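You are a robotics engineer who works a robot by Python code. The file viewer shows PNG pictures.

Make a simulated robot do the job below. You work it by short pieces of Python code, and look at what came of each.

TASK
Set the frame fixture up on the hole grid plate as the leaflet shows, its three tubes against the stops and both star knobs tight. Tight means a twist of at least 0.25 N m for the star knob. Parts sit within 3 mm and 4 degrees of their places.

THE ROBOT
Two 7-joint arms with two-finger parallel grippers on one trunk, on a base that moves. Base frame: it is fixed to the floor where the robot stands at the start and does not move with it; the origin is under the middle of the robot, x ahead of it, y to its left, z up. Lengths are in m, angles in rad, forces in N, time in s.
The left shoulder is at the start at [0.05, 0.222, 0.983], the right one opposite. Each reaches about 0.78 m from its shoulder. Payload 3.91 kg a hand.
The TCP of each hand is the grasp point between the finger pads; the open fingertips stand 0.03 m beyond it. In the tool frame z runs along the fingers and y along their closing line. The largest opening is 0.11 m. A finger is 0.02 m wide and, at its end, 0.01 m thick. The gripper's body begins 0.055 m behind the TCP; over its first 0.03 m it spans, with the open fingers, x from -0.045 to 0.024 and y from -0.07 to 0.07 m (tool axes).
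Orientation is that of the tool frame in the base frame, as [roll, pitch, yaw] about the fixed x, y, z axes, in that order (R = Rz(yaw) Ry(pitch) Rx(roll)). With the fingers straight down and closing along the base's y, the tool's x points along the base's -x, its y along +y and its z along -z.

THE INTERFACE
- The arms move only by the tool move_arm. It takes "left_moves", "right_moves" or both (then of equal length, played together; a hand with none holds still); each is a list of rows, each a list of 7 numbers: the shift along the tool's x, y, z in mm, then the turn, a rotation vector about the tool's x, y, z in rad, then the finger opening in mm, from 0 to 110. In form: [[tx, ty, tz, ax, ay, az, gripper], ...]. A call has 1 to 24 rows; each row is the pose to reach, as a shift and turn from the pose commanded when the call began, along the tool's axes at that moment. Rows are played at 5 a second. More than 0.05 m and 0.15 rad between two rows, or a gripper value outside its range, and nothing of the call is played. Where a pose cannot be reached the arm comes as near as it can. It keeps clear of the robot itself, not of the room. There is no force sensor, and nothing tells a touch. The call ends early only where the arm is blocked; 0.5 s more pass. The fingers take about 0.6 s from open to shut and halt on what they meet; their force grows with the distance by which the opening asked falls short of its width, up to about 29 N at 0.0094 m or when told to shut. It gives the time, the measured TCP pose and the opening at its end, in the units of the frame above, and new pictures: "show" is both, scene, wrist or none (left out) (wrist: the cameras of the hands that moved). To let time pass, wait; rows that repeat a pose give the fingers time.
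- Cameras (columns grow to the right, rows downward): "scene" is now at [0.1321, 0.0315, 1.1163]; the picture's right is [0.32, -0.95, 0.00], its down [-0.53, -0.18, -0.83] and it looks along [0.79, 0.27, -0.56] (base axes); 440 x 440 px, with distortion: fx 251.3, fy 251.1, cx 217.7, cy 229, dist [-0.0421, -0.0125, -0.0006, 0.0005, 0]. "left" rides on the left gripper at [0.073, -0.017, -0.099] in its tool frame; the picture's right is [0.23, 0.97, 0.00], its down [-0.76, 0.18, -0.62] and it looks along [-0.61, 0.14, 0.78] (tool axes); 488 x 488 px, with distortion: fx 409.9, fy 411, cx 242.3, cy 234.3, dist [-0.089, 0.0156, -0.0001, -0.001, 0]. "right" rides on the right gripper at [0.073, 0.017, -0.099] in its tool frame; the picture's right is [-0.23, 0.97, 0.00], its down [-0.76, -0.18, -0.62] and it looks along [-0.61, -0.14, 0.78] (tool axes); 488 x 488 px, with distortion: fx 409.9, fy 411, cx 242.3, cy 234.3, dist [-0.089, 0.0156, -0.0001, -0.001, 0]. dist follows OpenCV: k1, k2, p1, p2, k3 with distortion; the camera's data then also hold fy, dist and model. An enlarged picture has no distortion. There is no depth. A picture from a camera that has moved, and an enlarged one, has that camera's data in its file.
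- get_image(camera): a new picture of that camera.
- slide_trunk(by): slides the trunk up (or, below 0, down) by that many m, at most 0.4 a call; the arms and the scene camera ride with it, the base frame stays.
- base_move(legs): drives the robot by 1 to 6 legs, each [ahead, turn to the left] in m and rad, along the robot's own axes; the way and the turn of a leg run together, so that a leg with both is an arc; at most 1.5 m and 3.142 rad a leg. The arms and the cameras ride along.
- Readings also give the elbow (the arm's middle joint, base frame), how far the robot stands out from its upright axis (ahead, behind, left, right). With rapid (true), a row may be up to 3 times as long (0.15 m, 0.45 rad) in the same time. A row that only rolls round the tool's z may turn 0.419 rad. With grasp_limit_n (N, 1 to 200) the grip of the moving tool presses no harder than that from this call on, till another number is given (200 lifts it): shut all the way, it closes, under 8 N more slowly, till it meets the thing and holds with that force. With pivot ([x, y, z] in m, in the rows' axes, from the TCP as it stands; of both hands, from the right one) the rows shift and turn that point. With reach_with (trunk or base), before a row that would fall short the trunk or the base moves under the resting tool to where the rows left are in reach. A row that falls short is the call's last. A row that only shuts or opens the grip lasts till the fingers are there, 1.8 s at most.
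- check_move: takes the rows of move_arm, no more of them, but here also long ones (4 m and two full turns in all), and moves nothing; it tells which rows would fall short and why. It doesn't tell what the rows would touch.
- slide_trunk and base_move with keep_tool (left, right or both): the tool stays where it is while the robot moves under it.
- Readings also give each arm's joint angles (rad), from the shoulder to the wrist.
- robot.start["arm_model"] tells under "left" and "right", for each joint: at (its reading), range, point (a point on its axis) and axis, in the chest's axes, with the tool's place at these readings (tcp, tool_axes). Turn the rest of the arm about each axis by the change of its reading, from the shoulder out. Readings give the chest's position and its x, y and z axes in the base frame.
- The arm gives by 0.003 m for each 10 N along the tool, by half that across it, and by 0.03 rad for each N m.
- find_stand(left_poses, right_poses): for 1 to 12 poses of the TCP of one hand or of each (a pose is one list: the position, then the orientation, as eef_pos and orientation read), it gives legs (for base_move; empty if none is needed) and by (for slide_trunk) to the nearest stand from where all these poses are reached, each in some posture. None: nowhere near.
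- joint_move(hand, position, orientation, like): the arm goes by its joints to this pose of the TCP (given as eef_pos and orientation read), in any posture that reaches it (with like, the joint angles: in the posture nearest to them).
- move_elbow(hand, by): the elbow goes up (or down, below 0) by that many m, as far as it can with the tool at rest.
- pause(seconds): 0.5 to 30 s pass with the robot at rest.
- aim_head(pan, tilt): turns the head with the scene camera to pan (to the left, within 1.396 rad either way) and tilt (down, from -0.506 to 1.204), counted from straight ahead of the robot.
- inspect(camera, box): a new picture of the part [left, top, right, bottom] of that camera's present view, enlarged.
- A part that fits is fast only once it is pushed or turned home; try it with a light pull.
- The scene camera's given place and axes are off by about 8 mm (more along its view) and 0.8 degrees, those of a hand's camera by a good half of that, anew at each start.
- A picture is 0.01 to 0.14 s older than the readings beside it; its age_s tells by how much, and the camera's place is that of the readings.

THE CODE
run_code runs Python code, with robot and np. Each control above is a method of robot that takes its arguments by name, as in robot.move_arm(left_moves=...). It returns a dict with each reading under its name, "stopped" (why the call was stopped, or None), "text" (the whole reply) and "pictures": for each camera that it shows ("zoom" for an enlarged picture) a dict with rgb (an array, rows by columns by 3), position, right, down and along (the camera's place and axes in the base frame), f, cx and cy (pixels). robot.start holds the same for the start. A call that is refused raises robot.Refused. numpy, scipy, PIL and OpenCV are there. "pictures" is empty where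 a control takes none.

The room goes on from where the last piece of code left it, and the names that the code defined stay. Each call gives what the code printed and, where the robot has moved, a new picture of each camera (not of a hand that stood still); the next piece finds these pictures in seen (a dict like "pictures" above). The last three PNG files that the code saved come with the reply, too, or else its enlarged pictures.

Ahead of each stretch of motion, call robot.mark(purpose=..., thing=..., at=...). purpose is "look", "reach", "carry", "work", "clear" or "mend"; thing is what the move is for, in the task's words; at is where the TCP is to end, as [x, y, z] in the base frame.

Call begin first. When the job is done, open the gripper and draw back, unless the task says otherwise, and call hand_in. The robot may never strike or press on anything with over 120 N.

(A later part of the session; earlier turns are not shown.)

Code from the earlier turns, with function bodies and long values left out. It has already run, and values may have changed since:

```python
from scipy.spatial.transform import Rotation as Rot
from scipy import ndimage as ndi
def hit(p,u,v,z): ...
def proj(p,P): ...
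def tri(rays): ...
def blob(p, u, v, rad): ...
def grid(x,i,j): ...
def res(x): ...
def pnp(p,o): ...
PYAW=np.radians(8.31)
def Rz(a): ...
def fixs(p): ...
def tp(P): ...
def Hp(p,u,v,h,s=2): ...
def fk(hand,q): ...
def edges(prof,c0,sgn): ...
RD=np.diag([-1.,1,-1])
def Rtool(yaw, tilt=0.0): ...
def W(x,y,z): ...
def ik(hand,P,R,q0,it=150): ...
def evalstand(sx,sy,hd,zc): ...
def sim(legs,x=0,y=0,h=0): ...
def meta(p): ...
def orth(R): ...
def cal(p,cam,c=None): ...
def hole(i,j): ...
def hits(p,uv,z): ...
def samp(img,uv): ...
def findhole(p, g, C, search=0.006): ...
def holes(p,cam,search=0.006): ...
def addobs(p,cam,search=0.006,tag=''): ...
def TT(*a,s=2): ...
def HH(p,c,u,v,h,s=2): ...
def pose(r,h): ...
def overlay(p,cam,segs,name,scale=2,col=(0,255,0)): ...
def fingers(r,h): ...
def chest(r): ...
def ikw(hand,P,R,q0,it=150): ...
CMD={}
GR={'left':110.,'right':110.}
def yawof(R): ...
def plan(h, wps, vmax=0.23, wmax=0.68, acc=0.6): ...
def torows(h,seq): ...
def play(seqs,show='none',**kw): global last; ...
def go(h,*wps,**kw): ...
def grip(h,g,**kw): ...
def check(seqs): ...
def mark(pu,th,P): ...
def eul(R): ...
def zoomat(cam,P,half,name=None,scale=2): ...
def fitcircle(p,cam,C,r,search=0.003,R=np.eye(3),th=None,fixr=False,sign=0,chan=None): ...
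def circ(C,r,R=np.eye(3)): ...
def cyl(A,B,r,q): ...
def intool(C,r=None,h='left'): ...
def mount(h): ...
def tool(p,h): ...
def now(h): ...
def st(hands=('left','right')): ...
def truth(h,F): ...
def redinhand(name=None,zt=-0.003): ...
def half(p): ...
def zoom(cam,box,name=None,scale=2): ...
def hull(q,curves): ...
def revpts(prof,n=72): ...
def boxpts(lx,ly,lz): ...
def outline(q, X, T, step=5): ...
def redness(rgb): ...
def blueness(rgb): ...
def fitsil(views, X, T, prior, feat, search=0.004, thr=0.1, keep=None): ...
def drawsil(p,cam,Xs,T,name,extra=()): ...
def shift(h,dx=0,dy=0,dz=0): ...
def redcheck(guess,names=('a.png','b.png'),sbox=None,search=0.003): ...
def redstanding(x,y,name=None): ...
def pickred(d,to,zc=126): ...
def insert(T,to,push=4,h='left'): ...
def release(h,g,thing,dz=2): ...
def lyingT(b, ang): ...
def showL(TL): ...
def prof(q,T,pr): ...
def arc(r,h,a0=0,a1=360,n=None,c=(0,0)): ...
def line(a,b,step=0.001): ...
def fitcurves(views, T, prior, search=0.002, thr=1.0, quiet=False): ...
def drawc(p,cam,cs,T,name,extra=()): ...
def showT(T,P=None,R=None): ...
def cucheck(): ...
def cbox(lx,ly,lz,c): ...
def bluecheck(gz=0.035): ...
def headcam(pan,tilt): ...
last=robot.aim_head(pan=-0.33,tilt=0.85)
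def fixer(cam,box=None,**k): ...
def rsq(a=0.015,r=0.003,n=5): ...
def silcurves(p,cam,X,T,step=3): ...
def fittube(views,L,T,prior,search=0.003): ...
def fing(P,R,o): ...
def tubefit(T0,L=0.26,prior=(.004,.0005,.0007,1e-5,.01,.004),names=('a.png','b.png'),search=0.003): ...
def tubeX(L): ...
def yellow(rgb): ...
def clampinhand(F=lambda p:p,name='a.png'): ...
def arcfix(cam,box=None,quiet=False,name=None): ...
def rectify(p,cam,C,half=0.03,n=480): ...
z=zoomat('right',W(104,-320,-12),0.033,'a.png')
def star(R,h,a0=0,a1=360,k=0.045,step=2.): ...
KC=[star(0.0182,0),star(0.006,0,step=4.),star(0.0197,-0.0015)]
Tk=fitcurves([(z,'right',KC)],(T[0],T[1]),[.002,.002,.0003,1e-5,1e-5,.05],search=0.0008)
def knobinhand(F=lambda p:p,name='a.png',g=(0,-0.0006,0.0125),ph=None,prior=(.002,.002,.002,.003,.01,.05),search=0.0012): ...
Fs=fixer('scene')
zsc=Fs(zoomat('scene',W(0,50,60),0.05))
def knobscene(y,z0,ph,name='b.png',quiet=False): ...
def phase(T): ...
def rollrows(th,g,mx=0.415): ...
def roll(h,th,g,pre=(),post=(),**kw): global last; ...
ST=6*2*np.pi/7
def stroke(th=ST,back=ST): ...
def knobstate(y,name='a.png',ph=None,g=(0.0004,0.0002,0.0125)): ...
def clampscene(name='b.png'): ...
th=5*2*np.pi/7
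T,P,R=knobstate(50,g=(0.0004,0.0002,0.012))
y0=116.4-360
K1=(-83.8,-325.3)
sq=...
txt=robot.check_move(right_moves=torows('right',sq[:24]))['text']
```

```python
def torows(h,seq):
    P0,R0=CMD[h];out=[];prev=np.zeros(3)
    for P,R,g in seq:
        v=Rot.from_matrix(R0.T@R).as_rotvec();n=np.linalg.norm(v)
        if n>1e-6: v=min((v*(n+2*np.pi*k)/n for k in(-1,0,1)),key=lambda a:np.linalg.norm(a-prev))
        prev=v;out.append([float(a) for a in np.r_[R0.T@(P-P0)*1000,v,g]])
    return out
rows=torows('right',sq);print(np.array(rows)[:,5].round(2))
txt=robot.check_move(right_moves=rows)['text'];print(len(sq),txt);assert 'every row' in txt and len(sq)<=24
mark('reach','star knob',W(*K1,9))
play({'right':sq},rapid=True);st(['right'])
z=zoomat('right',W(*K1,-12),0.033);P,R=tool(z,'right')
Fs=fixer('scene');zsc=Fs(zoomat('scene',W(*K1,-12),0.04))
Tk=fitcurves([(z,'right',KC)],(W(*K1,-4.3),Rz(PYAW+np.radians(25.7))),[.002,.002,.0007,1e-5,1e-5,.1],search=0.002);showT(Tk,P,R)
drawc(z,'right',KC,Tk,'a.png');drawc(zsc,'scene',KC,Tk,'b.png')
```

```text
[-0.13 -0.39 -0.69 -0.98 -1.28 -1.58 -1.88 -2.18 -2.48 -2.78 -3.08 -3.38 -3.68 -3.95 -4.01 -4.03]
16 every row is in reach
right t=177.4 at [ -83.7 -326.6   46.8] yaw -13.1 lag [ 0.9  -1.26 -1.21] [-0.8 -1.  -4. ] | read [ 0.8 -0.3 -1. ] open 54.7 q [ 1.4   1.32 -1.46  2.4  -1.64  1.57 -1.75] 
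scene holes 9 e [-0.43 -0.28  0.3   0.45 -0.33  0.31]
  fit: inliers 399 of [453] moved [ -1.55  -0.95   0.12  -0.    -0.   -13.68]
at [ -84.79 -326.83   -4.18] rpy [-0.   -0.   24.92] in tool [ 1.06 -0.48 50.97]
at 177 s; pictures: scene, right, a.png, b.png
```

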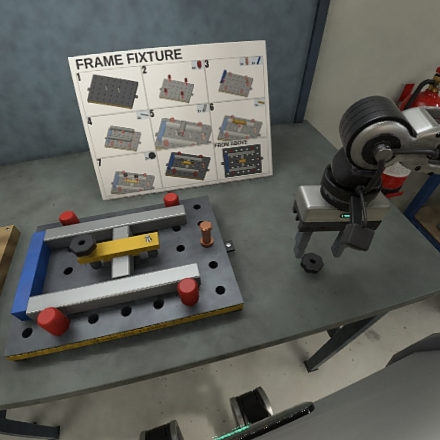

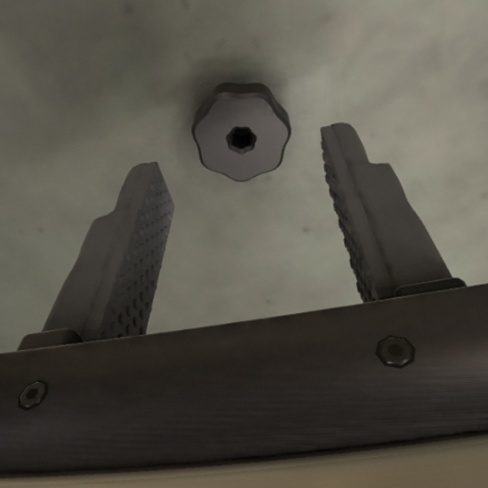

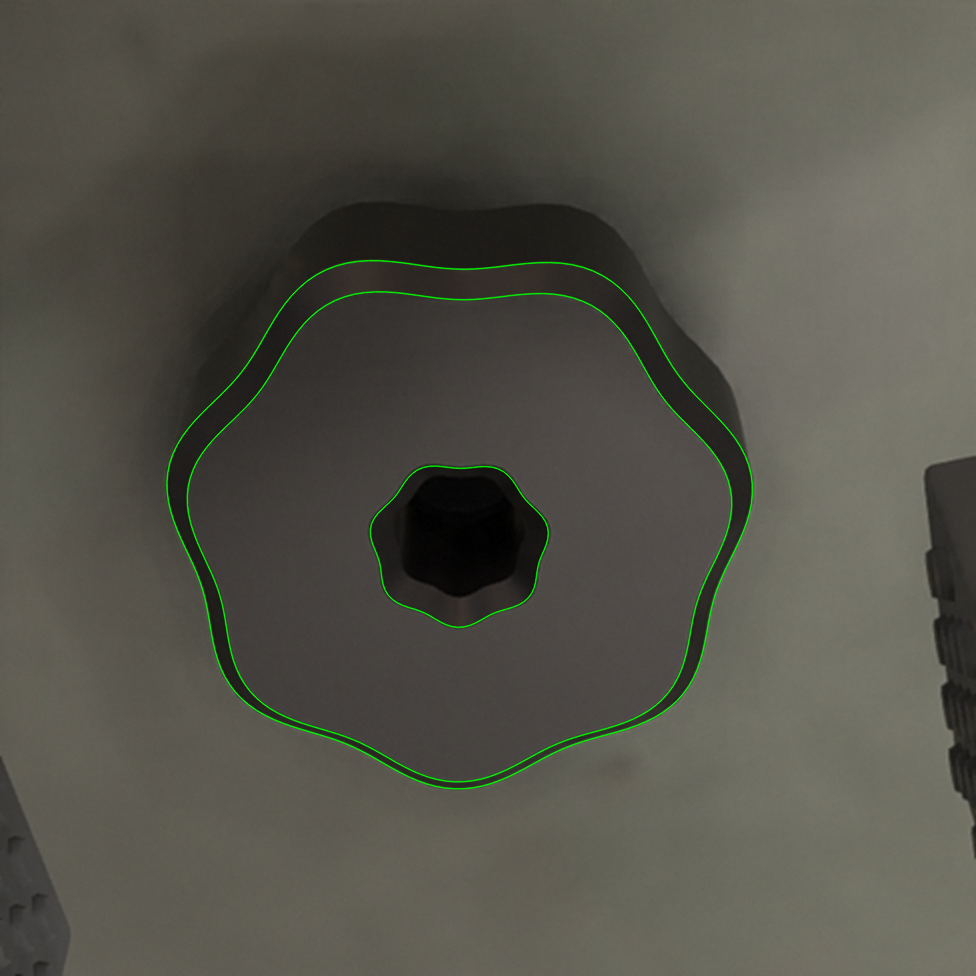

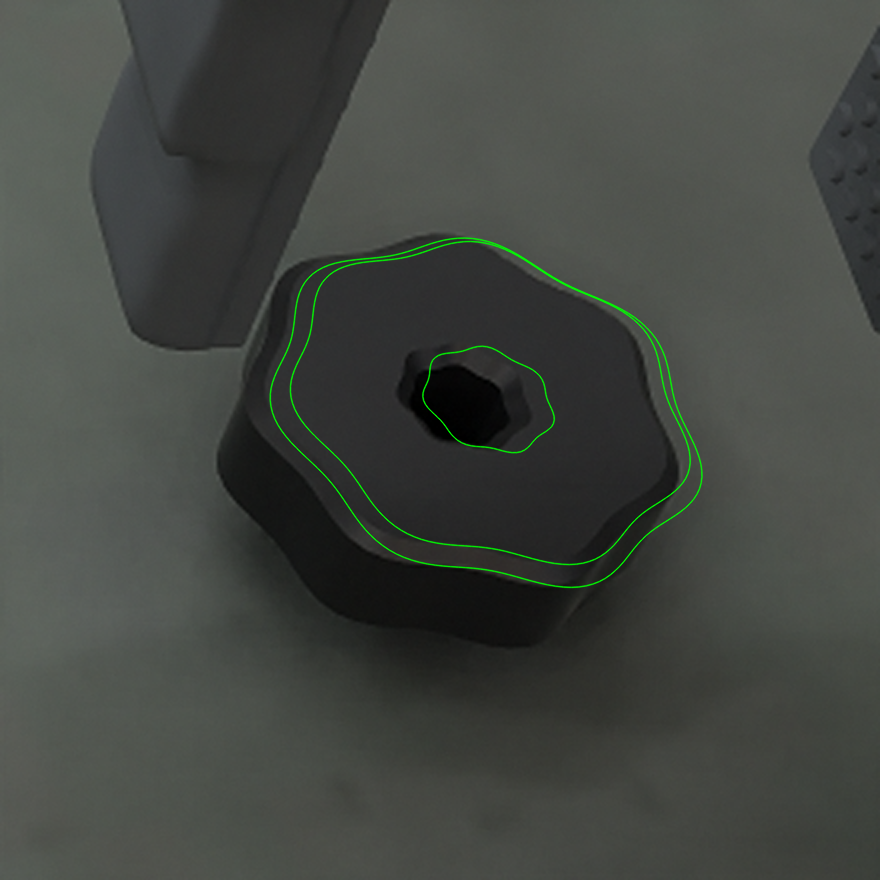

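```python
dP=Tk[0]+[0,0,0.0125]-R[:,1]*0.0002-P
go('right',dict(P=CMD['right'][0]+dP,R=Rtool(np.radians(-13.4)),v=0.1))
grip('right',0);assert 0.035<last['right_opening']<0.041
Rw=Rtool(np.radians(66));p0=tp(CMD['right'][0])*1000
sq=plan('right',[dict(P=shift('right',dz=15),v=0.08),dict(P=W(p0[0]+5,p0[1],114),R=Rtool(np.radians(5)),b=0.03),dict(P=W(-1.2,-51,114),R=Rw,b=0.015),dict(P=W(-1.2,-51,96),v=0.1)],vmax=0.22,acc=0.45)
txt=robot.check_move(right_moves=torows('right',sq[:24]))['text'];print(len(sq),txt);assert 'every row' in txt
mark('carry','star knob',W(0,-50,83))
play({'right':sq});st(['right']);print([l for l in last['text'].split('\n') if 'allow' in l])
F=arcfix('right');P,R=truth('right',F)
T,P,R=knobinhand(F,g=(0.0004,0.0002,0.0128))
Fs=fixer('scene');zsc=Fs(zoomat('scene',W(0,-50,65),0.05))
drawc(zsc,'scene',KC,T,'b.png',[circ(W(0,-50,50.5),0.003)])
```

```text
14 every row is in reach
right t=182.8 at [ -0.9 -51.8  94.9] yaw 65.9 lag [ 0.29 -0.79 -1.12] [ 0.7 -1.  -0.9] | read [ 1.2 -0.3 -0.8] open 36.3 q [ 1.56  0.25 -1.47  1.69 -1.57  1.67 -2.77] 
["right joints allow a turn about the tool's z of: [5.76, -0.175]"]
right arc points 450 of 508 holes 10 e [ 0.77  1.14  1.87  1.38 -0.21  0.91]
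right true [ -0.35 -49.81  94.03] yaw 65.90 lag [ 0.85  1.19 -1.97] [-0.2  0.1 -1.8]
  fit: inliers 413 of [453] moved [ 0.3   0.12  0.56  0.09 -2.41 -7.24]
at [ -0.62 -49.79  81.79] rpy [ 0.01 -0.13 52.62] in tool [ 0.09  0.25 12.24]
scene holes 9 e [-0.39 -0.3   0.27  0.47 -0.33  0.22]
at 183 s; pictures: scene, right, a.png, b.png
```

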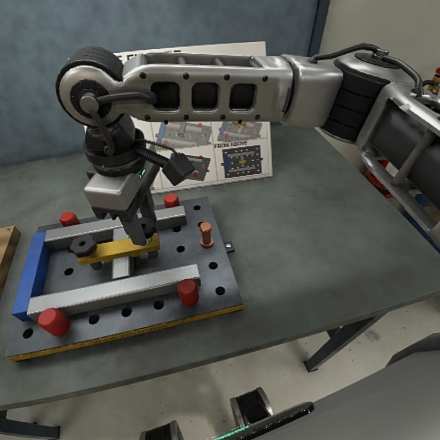

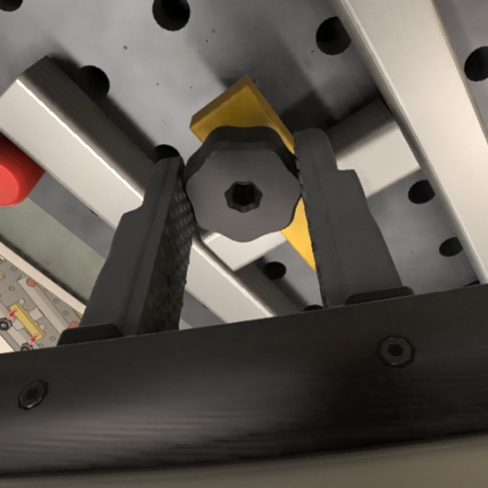

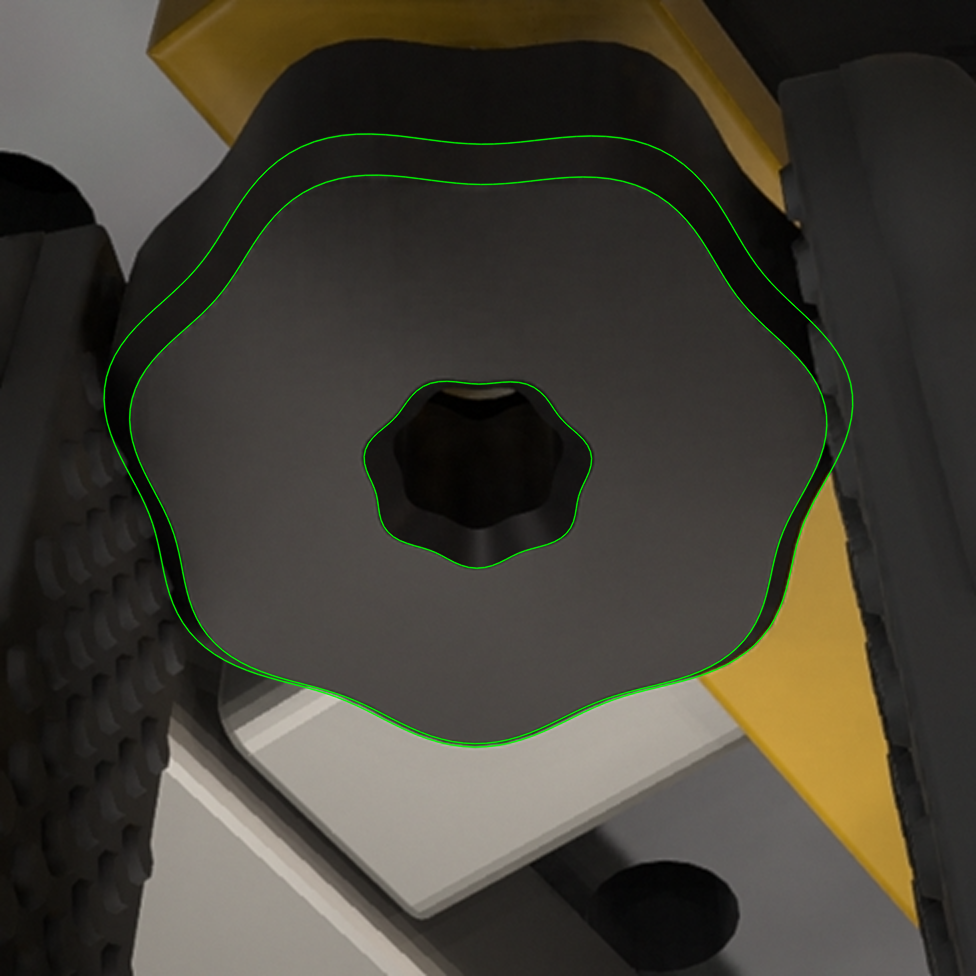

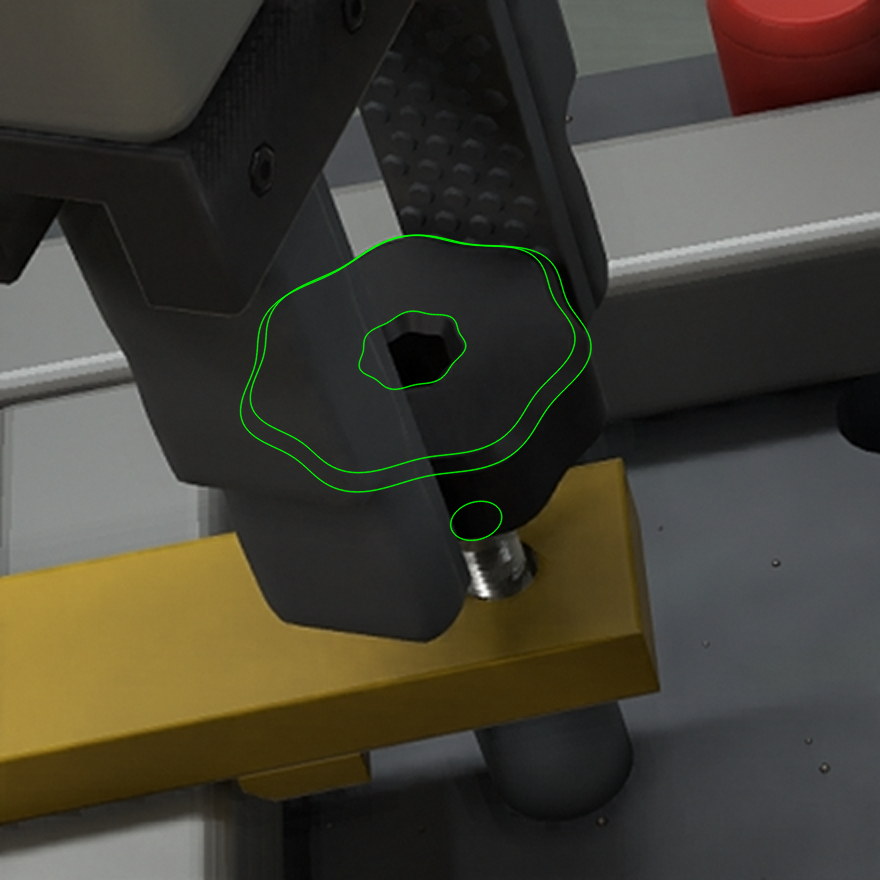

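```python
go('right',dict(P=shift('right',0.5,-0.5,-5),v=0.025),dict(P=shift('right',0.5,-0.5,-13.7),v=0.012))
T,P,R=knobstate(-50,None,g=(0.0001,0.0002,0.0122));z0=tp(T[0])[2]*1000
assert abs(z0-70.8)<0.8
mark('work','star knob',W(0,-50,81))
roll('right',ST,0)
T,P,R=knobstate(-50,g=(0.0001,0.0002,0.0122));st(['right'])
```

```text
right true [  1.44 -50.02  86.82] yaw 65.82 lag [2.14 1.48 4.52] [ 4.9 -4.  -3.1]
  fit: inliers 403 of [453] moved [-0.01  0.06 -0.01 -0.02 -1.24 -7.62]
at [  1.22 -49.95  74.61] rpy [-0.01 -0.44 52.52] in tool [ 0.1   0.26 12.21]
Traceback (most recent call last):
  File "code92", line 4, in <module>
    assert abs(z0-70.8)<0.8
           ^^^^^^^^^^^^^^^^
AssertionError
at 184 s; pictures: scene, right, 470_zoom.png, 471_zoom.png
```

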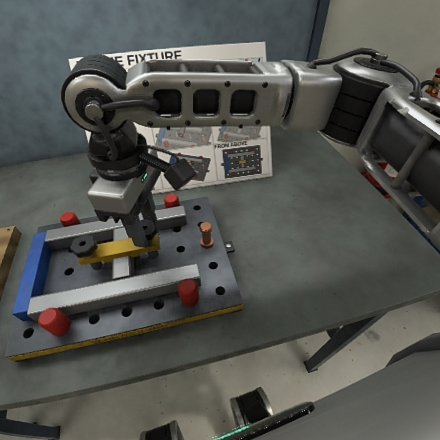

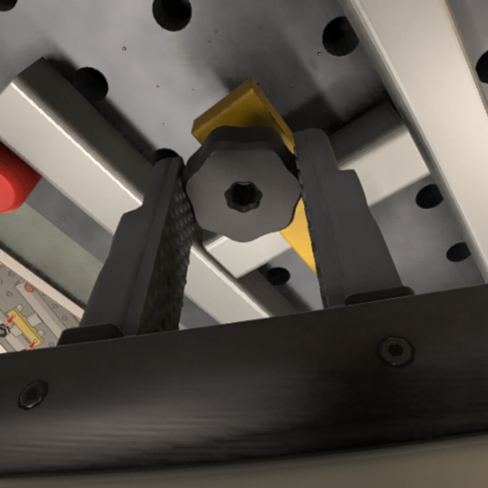

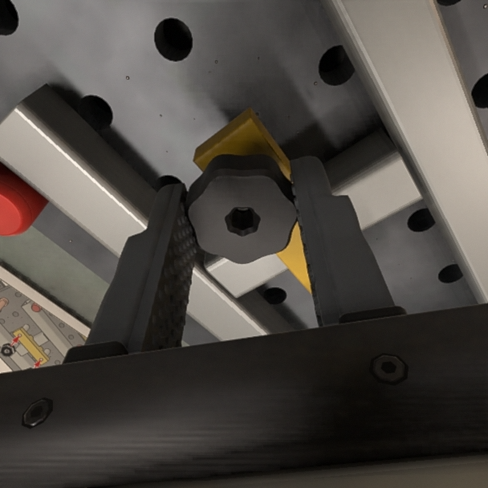

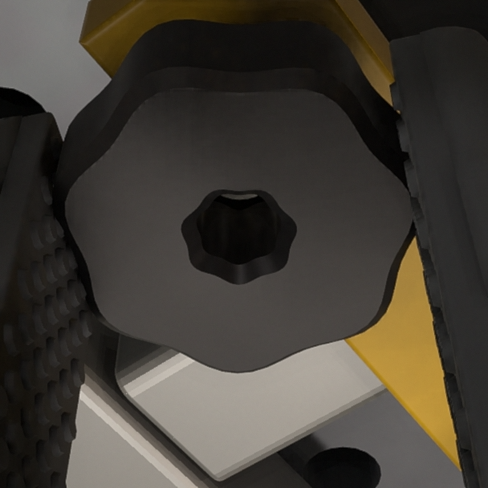

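```python
mark('mend','star knob',W(0,-50,83))
go('right',dict(P=shift('right',0,0,6),v=0.025),dict(P=shift('right',-0.8,-0.3,7.6),v=0.01))
T,P,R=knobstate(-50,None,g=(0.0001,0.0002,0.0122))
Fs=fixer('scene');zsc=Fs(zoomat('scene',W(0,-50,62),0.035))
T2=fitcurves([(zsc,'scene',[star(0.0182,0,170,400),star(0.0197,-0.0015,170,400),star(0.006,0,170,400,step=4.)])],T,[.002,.002,.0003,1e-5,1e-5,.01],search=0.0008);showT(T2)
drawc(zsc,'scene',KC,T,'b.png',[circ(W(0,-50,50.5),0.003)])
```

```text
right true [  0.3  -50.59  88.23] yaw 65.81 lag [ 1.8   1.21 -1.67] [-0.   0.1 -3.3]
  fit: inliers 403 of [453] moved [-0.02  0.06  0.01 -0.13 -1.39 -7.28]
at [  0.01 -50.58  76.04] rpy [-0.   -0.07 52.54] in tool [ 0.11  0.26 12.19]
scene holes 9 e [-0.46 -0.25  0.27  0.5  -0.29  0.21]
  fit: inliers 194 of [290] moved [ 0.11  0.45  0.04 -0.   -0.   -0.49]
at [ -0.28 -50.22  76.07] rpy [-0.   -0.07 52.51]
at 185 s; pictures: scene, b.png
```

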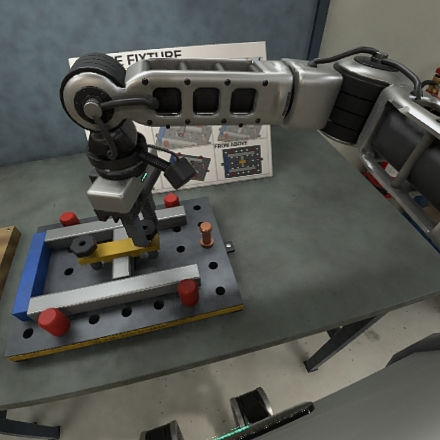

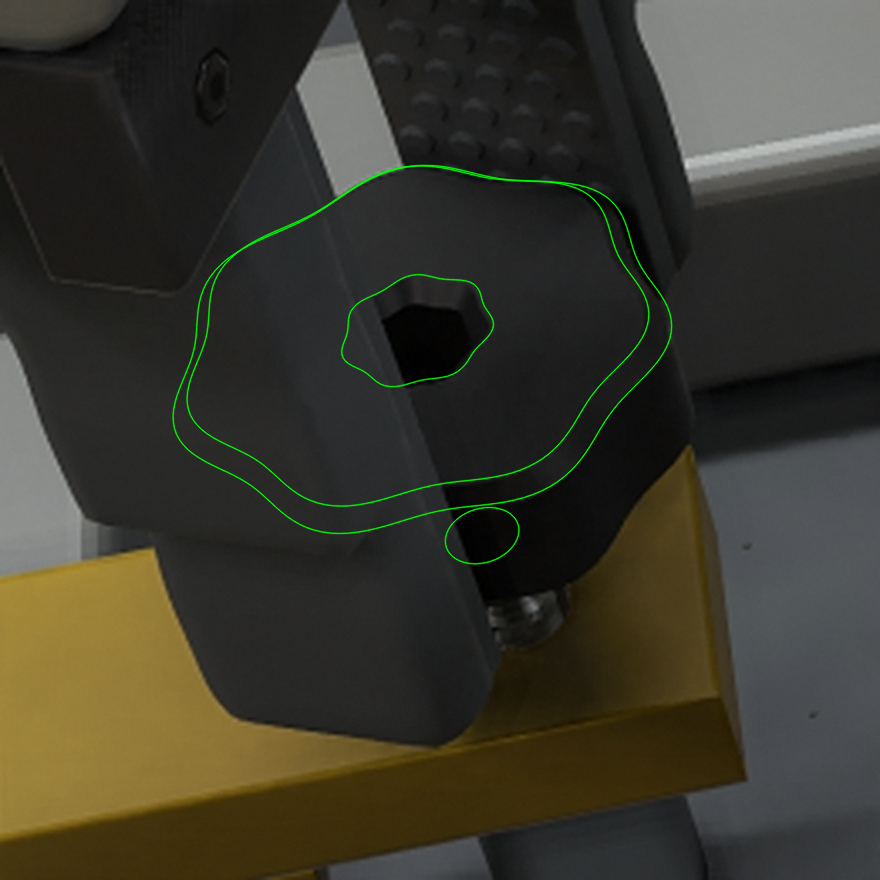

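```python
go('right',dict(P=shift('right',-0.5,-0.05,-1),v=0.01),dict(P=shift('right',-0.5,-0.05,-8),v=0.01))
T,P,R=knobstate(-50,None,g=(0.0001,0.0002,0.0122));z0=tp(T[0])[2]*1000
assert abs(z0-70.8)<0.8
mark('work','star knob',W(0,-50,81))
roll('right',ST,0)
T,P,R=knobstate(-50,g=(0.0001,0.0002,0.0122));st(['right'])
```

```text
right true [ -0.13 -50.61  82.9 ] yaw 65.78 lag [1.87 1.24 1.  ] [ 0.4 -2.9 -3.9]
  fit: inliers 414 of [453] moved [-0.01  0.05 -0.07 -0.15 -2.33 -7.23]
at [ -0.37 -50.59  70.64] rpy [-0.13 -0.25 52.51] in tool [ 0.09  0.25 12.27]
right true [  0.3  -50.47  82.01] yaw 117.35 lag [2.3  1.38 0.11] [ 0.4 -4.7 -1.4]
  fit: inliers 418 of [453] moved [-0.06  0.04 -0.    0.53 -3.2  -6.64]
at [  0.21 -50.72  69.8 ] rpy [ -0.23  -0.14 104.11] in tool [ 0.15  0.25 12.2 ]
right t=189.5 at [  1.5 -52.7  81.3] yaw 117.3 lag [ 3.47 -0.89 -0.55] [ 0.4 -4.  -1.8] | read [ 2.8 -0.3  1.1] open 36.3 q [ 1.49  0.25 -1.42  1.7  -1.64  1.71  2.61]
at 190 s; pictures: scene, right, a.png
```

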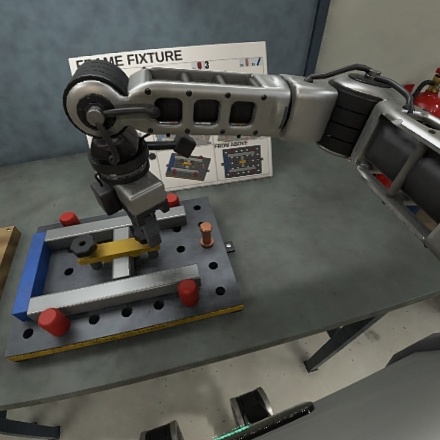

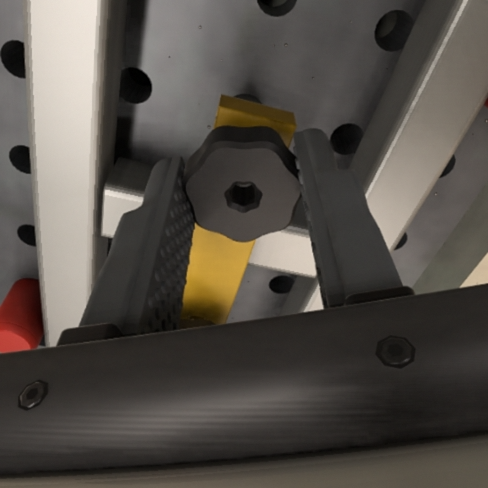

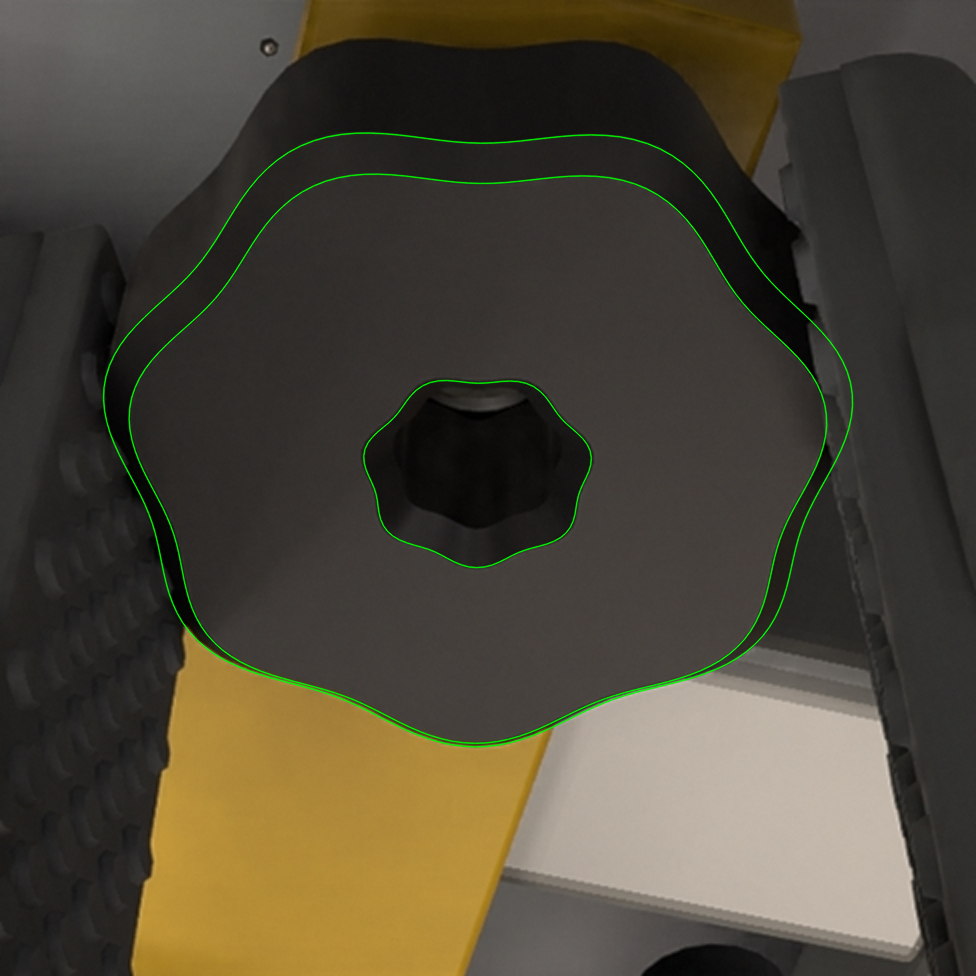

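```python
mark('work','star knob',W(0,-50,79))
stroke();stroke();T,P,R=knobstate(-50,g=(0.0003,0.0002,0.012));st(['right'])
```

```text
regrip 0.0363
 regrip 0.0364
right true [  0.22 -50.1   79.95] yaw 117.06 lag [ 2.22  1.75 -1.95] [-3.6 -3.  -6.4]
  fit: inliers 409 of [453] moved [ -0.21   0.02  -0.21   0.03  -4.82 -18.83]
at [  0.25 -50.72  67.74] rpy [ -0.12  -0.04 103.12] in tool [ 0.5   0.27 12.21]
right t=205.3 at [  0.6 -53.8  80.6] yaw 117.1 lag [ 2.55 -1.97 -1.3 ] [-3.7 -1.5 -6.6] | read [ 3.4 -0.1  0.7] open 36.4 q [ 1.48  0.25 -1.42  1.69 -1.65  1.71  2.62]
at 205 s; pictures: scene, a.png
```

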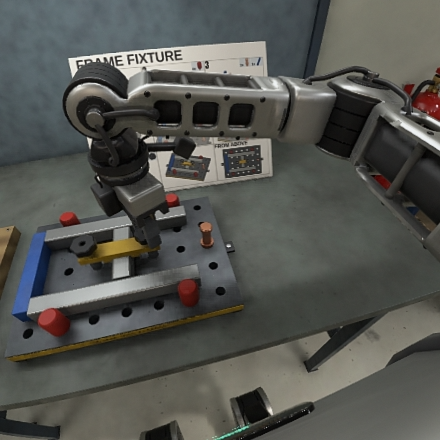

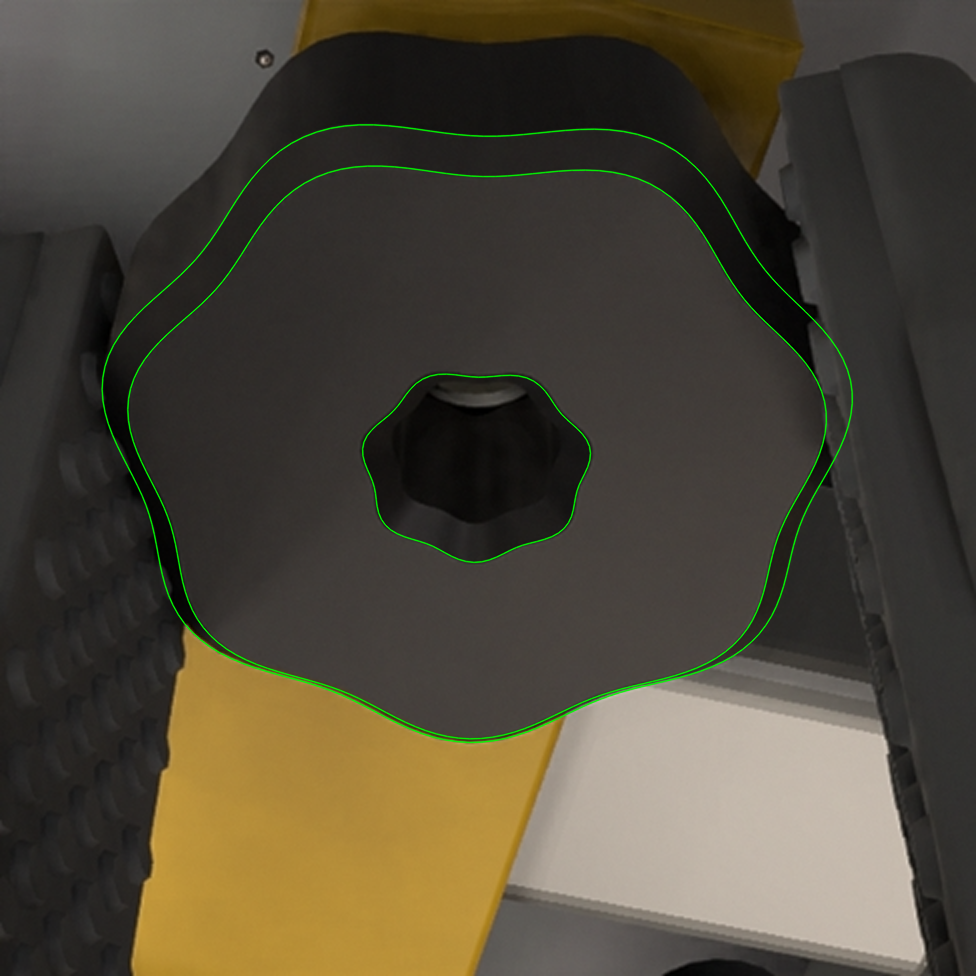

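```python
roll('right',-ST,48,pre=[48])
grip('right',0,grasp_limit_n=17);print(last['right_opening'])
def slipstate(y,name='a.png',quiet=False):
    F=arcfix('right',quiet=True);P,R=truth('right',F);z=F(zoom('right',[165,120,325,280]));best=None
    img=ndi.gaussian_gradient_magnitude(np.sqrt(np.asarray(z['rgb']).astype(float).mean(2)+4),1.2);q=cal(z,'right');X=np.vstack(KC)
    for dz in np.arange(0.010,0.0151,0.0005):
      for dx in(-0.0004,0,0.0004,0.0008):
        for ph in np.radians(np.arange(-38,13.5,2.)):
            T=(P+R@[dx,0.00025,dz],R@RD.T@Rz(ph));s=np.nanmean(samp(img,proj(q,X@T[1].T+T[0])))
            if best is None or s>best[0]: best=(s,T)
    T=fitcurves([(z,'right',KC)],best[1],(.002,.002,.002,.003,.005,.1),search=0.0008,quiet=True);showT(T,P,R)
    inh=np.degrees(Rot.from_matrix((R@RD.T).T@T[1]).as_euler('xyz')[2]);print('  knob angle in the fingers %.2f, on the plate %.2f (mod 51.43)'%(inh,np.degrees(phase(T))%(360/7)),'opening',last['right_opening'])
    if name: drawc(z,'right',KC,T,name)
    return T
T=slipstate(-50,None)
roll('right',5*2*np.pi/7,0)
T=slipstate(-50);_=clampscene()
```

```text
0.0369
right true [ -0.06 -50.74  80.33] yaw 66.14 lag [ 1.94  1.11 -1.57] [ 0.6 -0.9  2.4]
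at [ -0.26 -50.57  67.39] rpy [-0.03 -0.19 51.72] in tool [-0.06  0.26 12.94]
  knob angle in the fingers -14.42, on the plate 0.30 (mod 51.43) opening 0.0369
right true [  0.56 -50.14  79.59] yaw 168.54 lag [ 2.56  1.71 -2.31] [ 2.8 -5.7 -5.5]
at [  0.71 -50.37  66.75] rpy [ -0.31   0.1  154.29] in tool [ 0.13  0.24 12.84]
  knob angle in the fingers -14.25, on the plate 0.00 (mod 51.43) opening 0.0362
  fit: inliers 240 of [303] moved [-0.75  0.81 -0.04 -0.   -0.5   0.34]
at [-0.81 -0.75 41.96] rpy [-0.   -0.03 90.02]
at 213 s; pictures: scene, right, a.png, b.png
```

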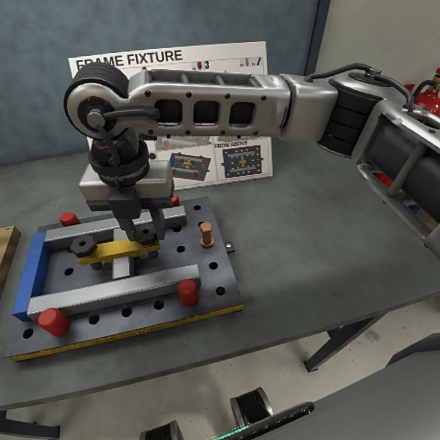

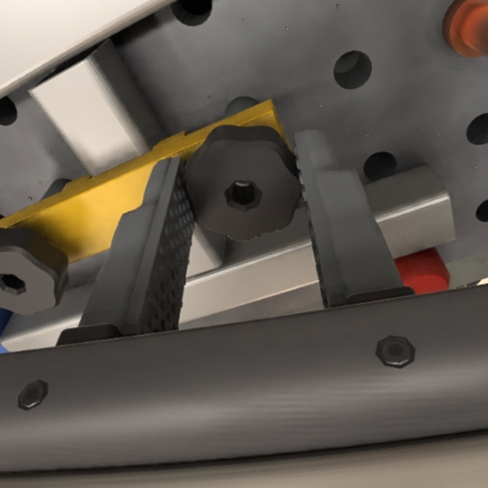

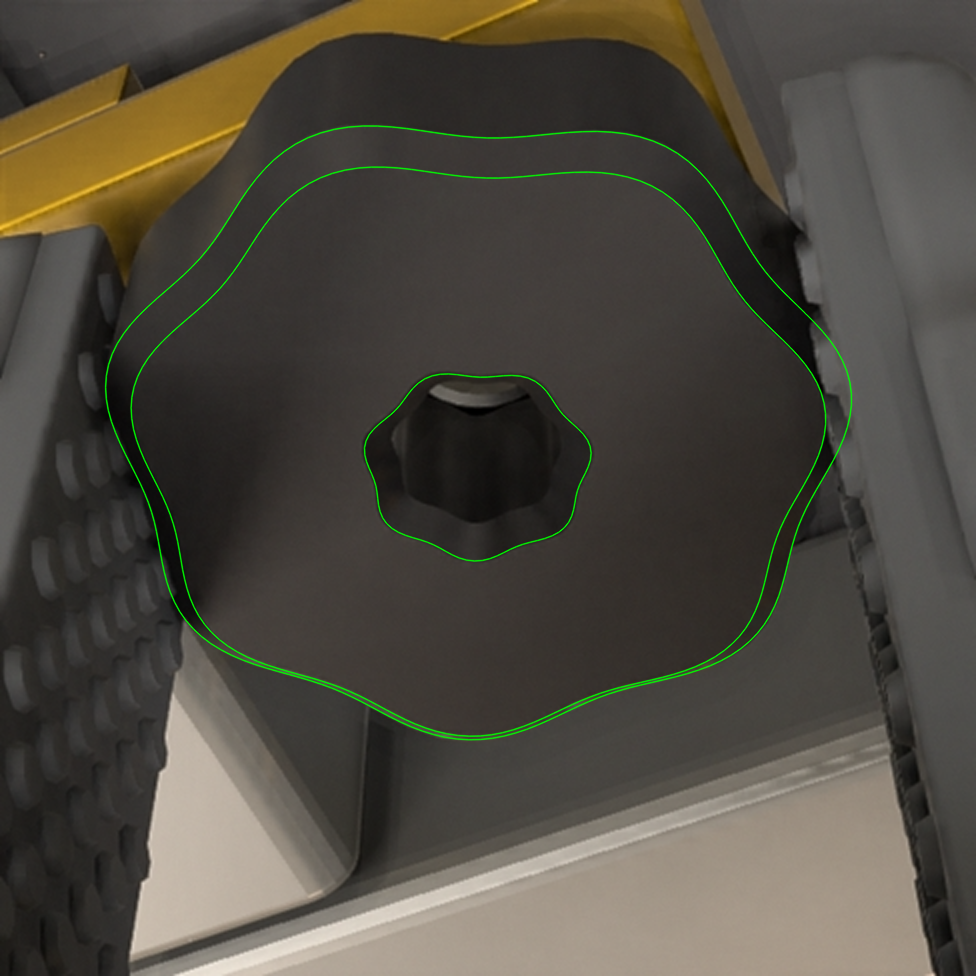

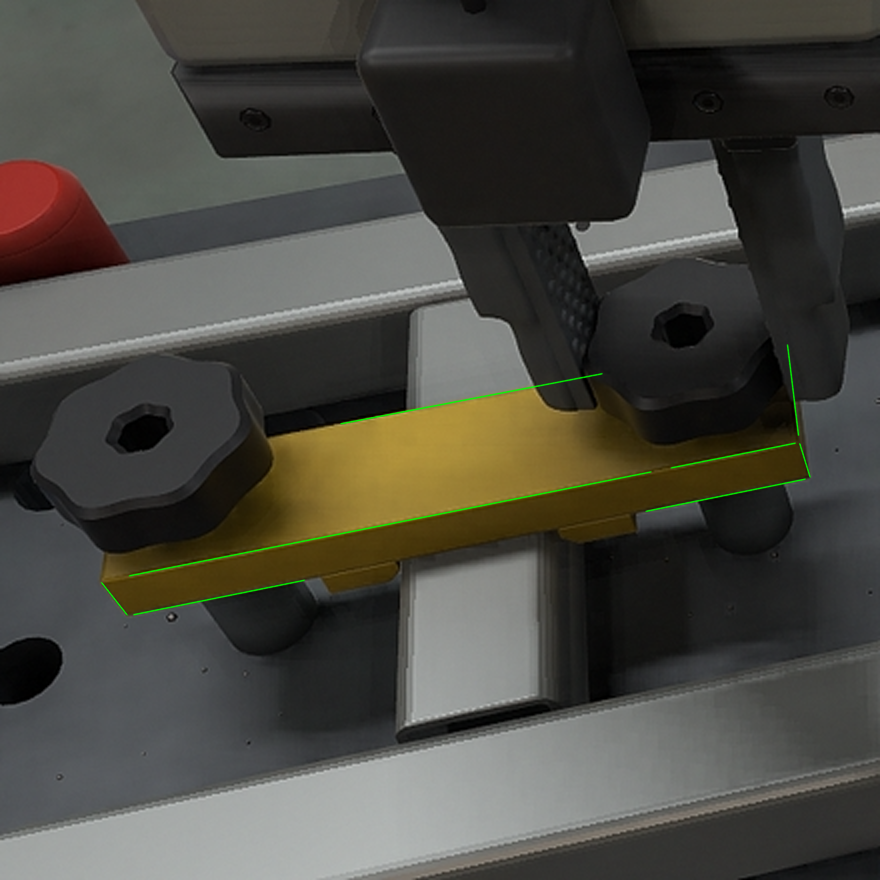

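```python
def slowroll(h,th,g=0,step=0.18,**kw):
    global last
    n=int(np.ceil(abs(th)/step));rows=[[0,0,0,0,0,float(th*(k+1)/n),g] for k in range(n)]
    last=robot.move_arm(**{h+'_moves':rows},**kw);CMD[h]=(CMD[h][0],CMD[h][1]@Rz(th));GR[h]=g
    if last['stopped'] or 'short' in last['text']: print(last['text']);raise RuntimeError('stopped')
slowroll('right',np.radians(60))
T=slipstate(-50);st(['right']);_=clampscene()
```

```text
right true [  0.26 -50.55  79.43] yaw 108.71 lag [ 2.26  1.3  -2.47] [-2.4 -3.3 -2.5]
at [  0.09 -50.73  66.56] rpy [-0.13 -0.11 94.48] in tool [ 0.07  0.25 12.87]
  knob angle in the fingers -14.24, on the plate 43.05 (mod 51.43) opening 0.0362
right t=214.2 at [  1.5 -52.3  79.9] yaw 108.4 lag [ 3.48 -0.41 -1.98] [-2.1 -2.  -8.2] | read [ 2.8 -1.3 -1.1] open 36.2 q [ 1.48  0.25 -1.42  1.7  -1.65  1.71  2.76] 
  fit: inliers 236 of [303] moved [-0.87  0.9   0.08 -0.   -1.55  1.15]
at [-0.9  -0.87 42.08] rpy [-0.   -0.09 90.07]
at 214 s; pictures: scene, right, a.png, b.png
```

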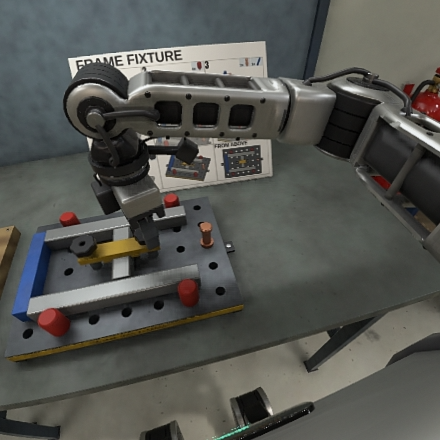

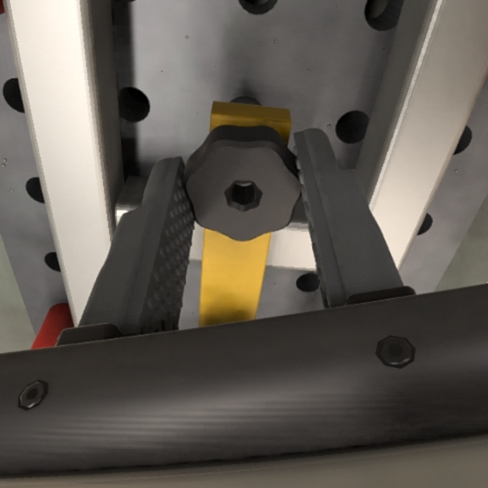

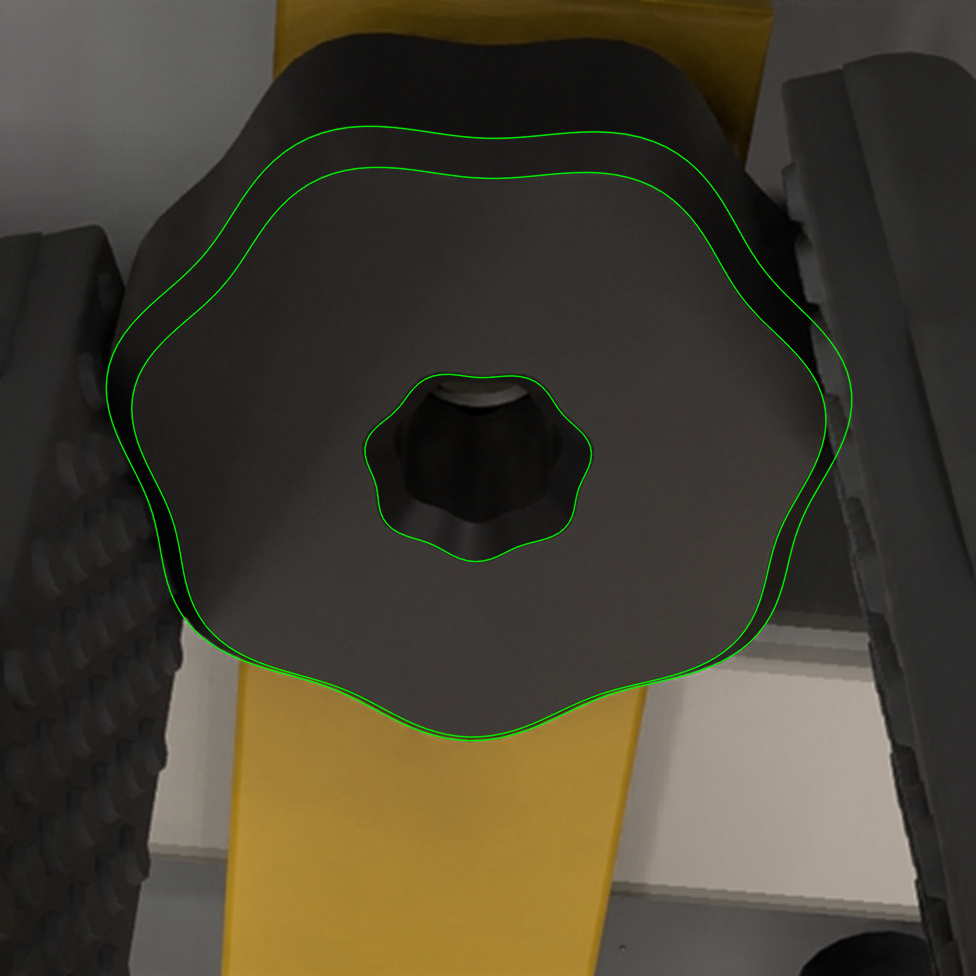

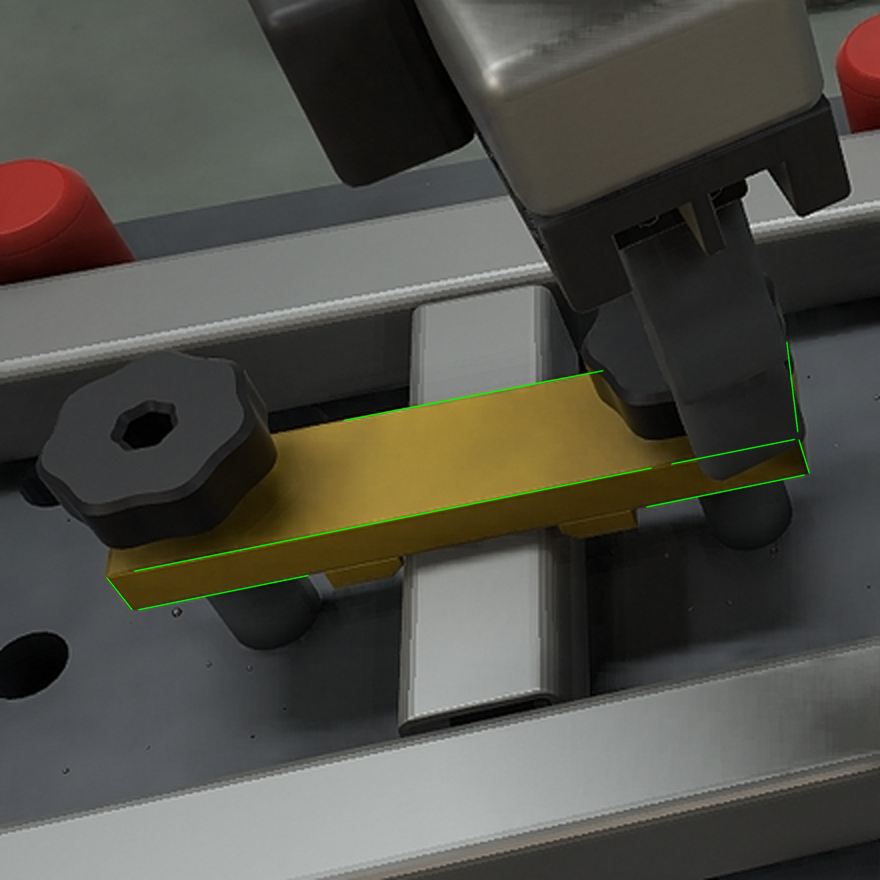

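```python
roll('right',-5*2*np.pi/7,48,pre=[48])
grip('right',0)
T=slipstate(-50,None)
slowroll('right',np.radians(130),step=0.25)
T=slipstate(-50);st(['right']);_=clampscene()
```

```text
right true [ -0.46 -50.19  80.42] yaw 5.83 lag [ 1.54  1.66 -1.48] [ 1.6 -4.1 -3. ]
at [ -0.66 -49.9   66.49] rpy [ 0.04 -0.27 -8.76] in tool [ 0.23  0.29 13.93]
  knob angle in the fingers -14.59, on the plate 42.67 (mod 51.43) opening 0.0367
right true [  0.23 -49.66  79.74] yaw -123.75 lag [ 2.23  2.19 -2.16] [ 2.4 -2.5  4.4]
at [  0.71 -49.48  65.81] rpy [  -0.06   -0.11 -138.27] in tool [ 0.37  0.3  13.93]
  knob angle in the fingers -14.52, on the plate 16.02 (mod 51.43) opening 0.0367
right t=220.5 at [  1.1 -51.   79.5] yaw -123.9 lag [ 3.13  0.86 -2.38] [ 2.  -3.2  1.5] | read [3.2 1.1 0.2] open 36.7 q [ 1.51  0.25 -1.45  1.7  -1.62  1.68  0.54] 
  fit: inliers 221 of [303] moved [-1.82  0.86  0.01 -0.   -1.77  1.33]
at [-0.86 -1.82 42.01] rpy [-0.   -0.1  90.08]
at 220 s; pictures: scene, right, a.png, b.png
```

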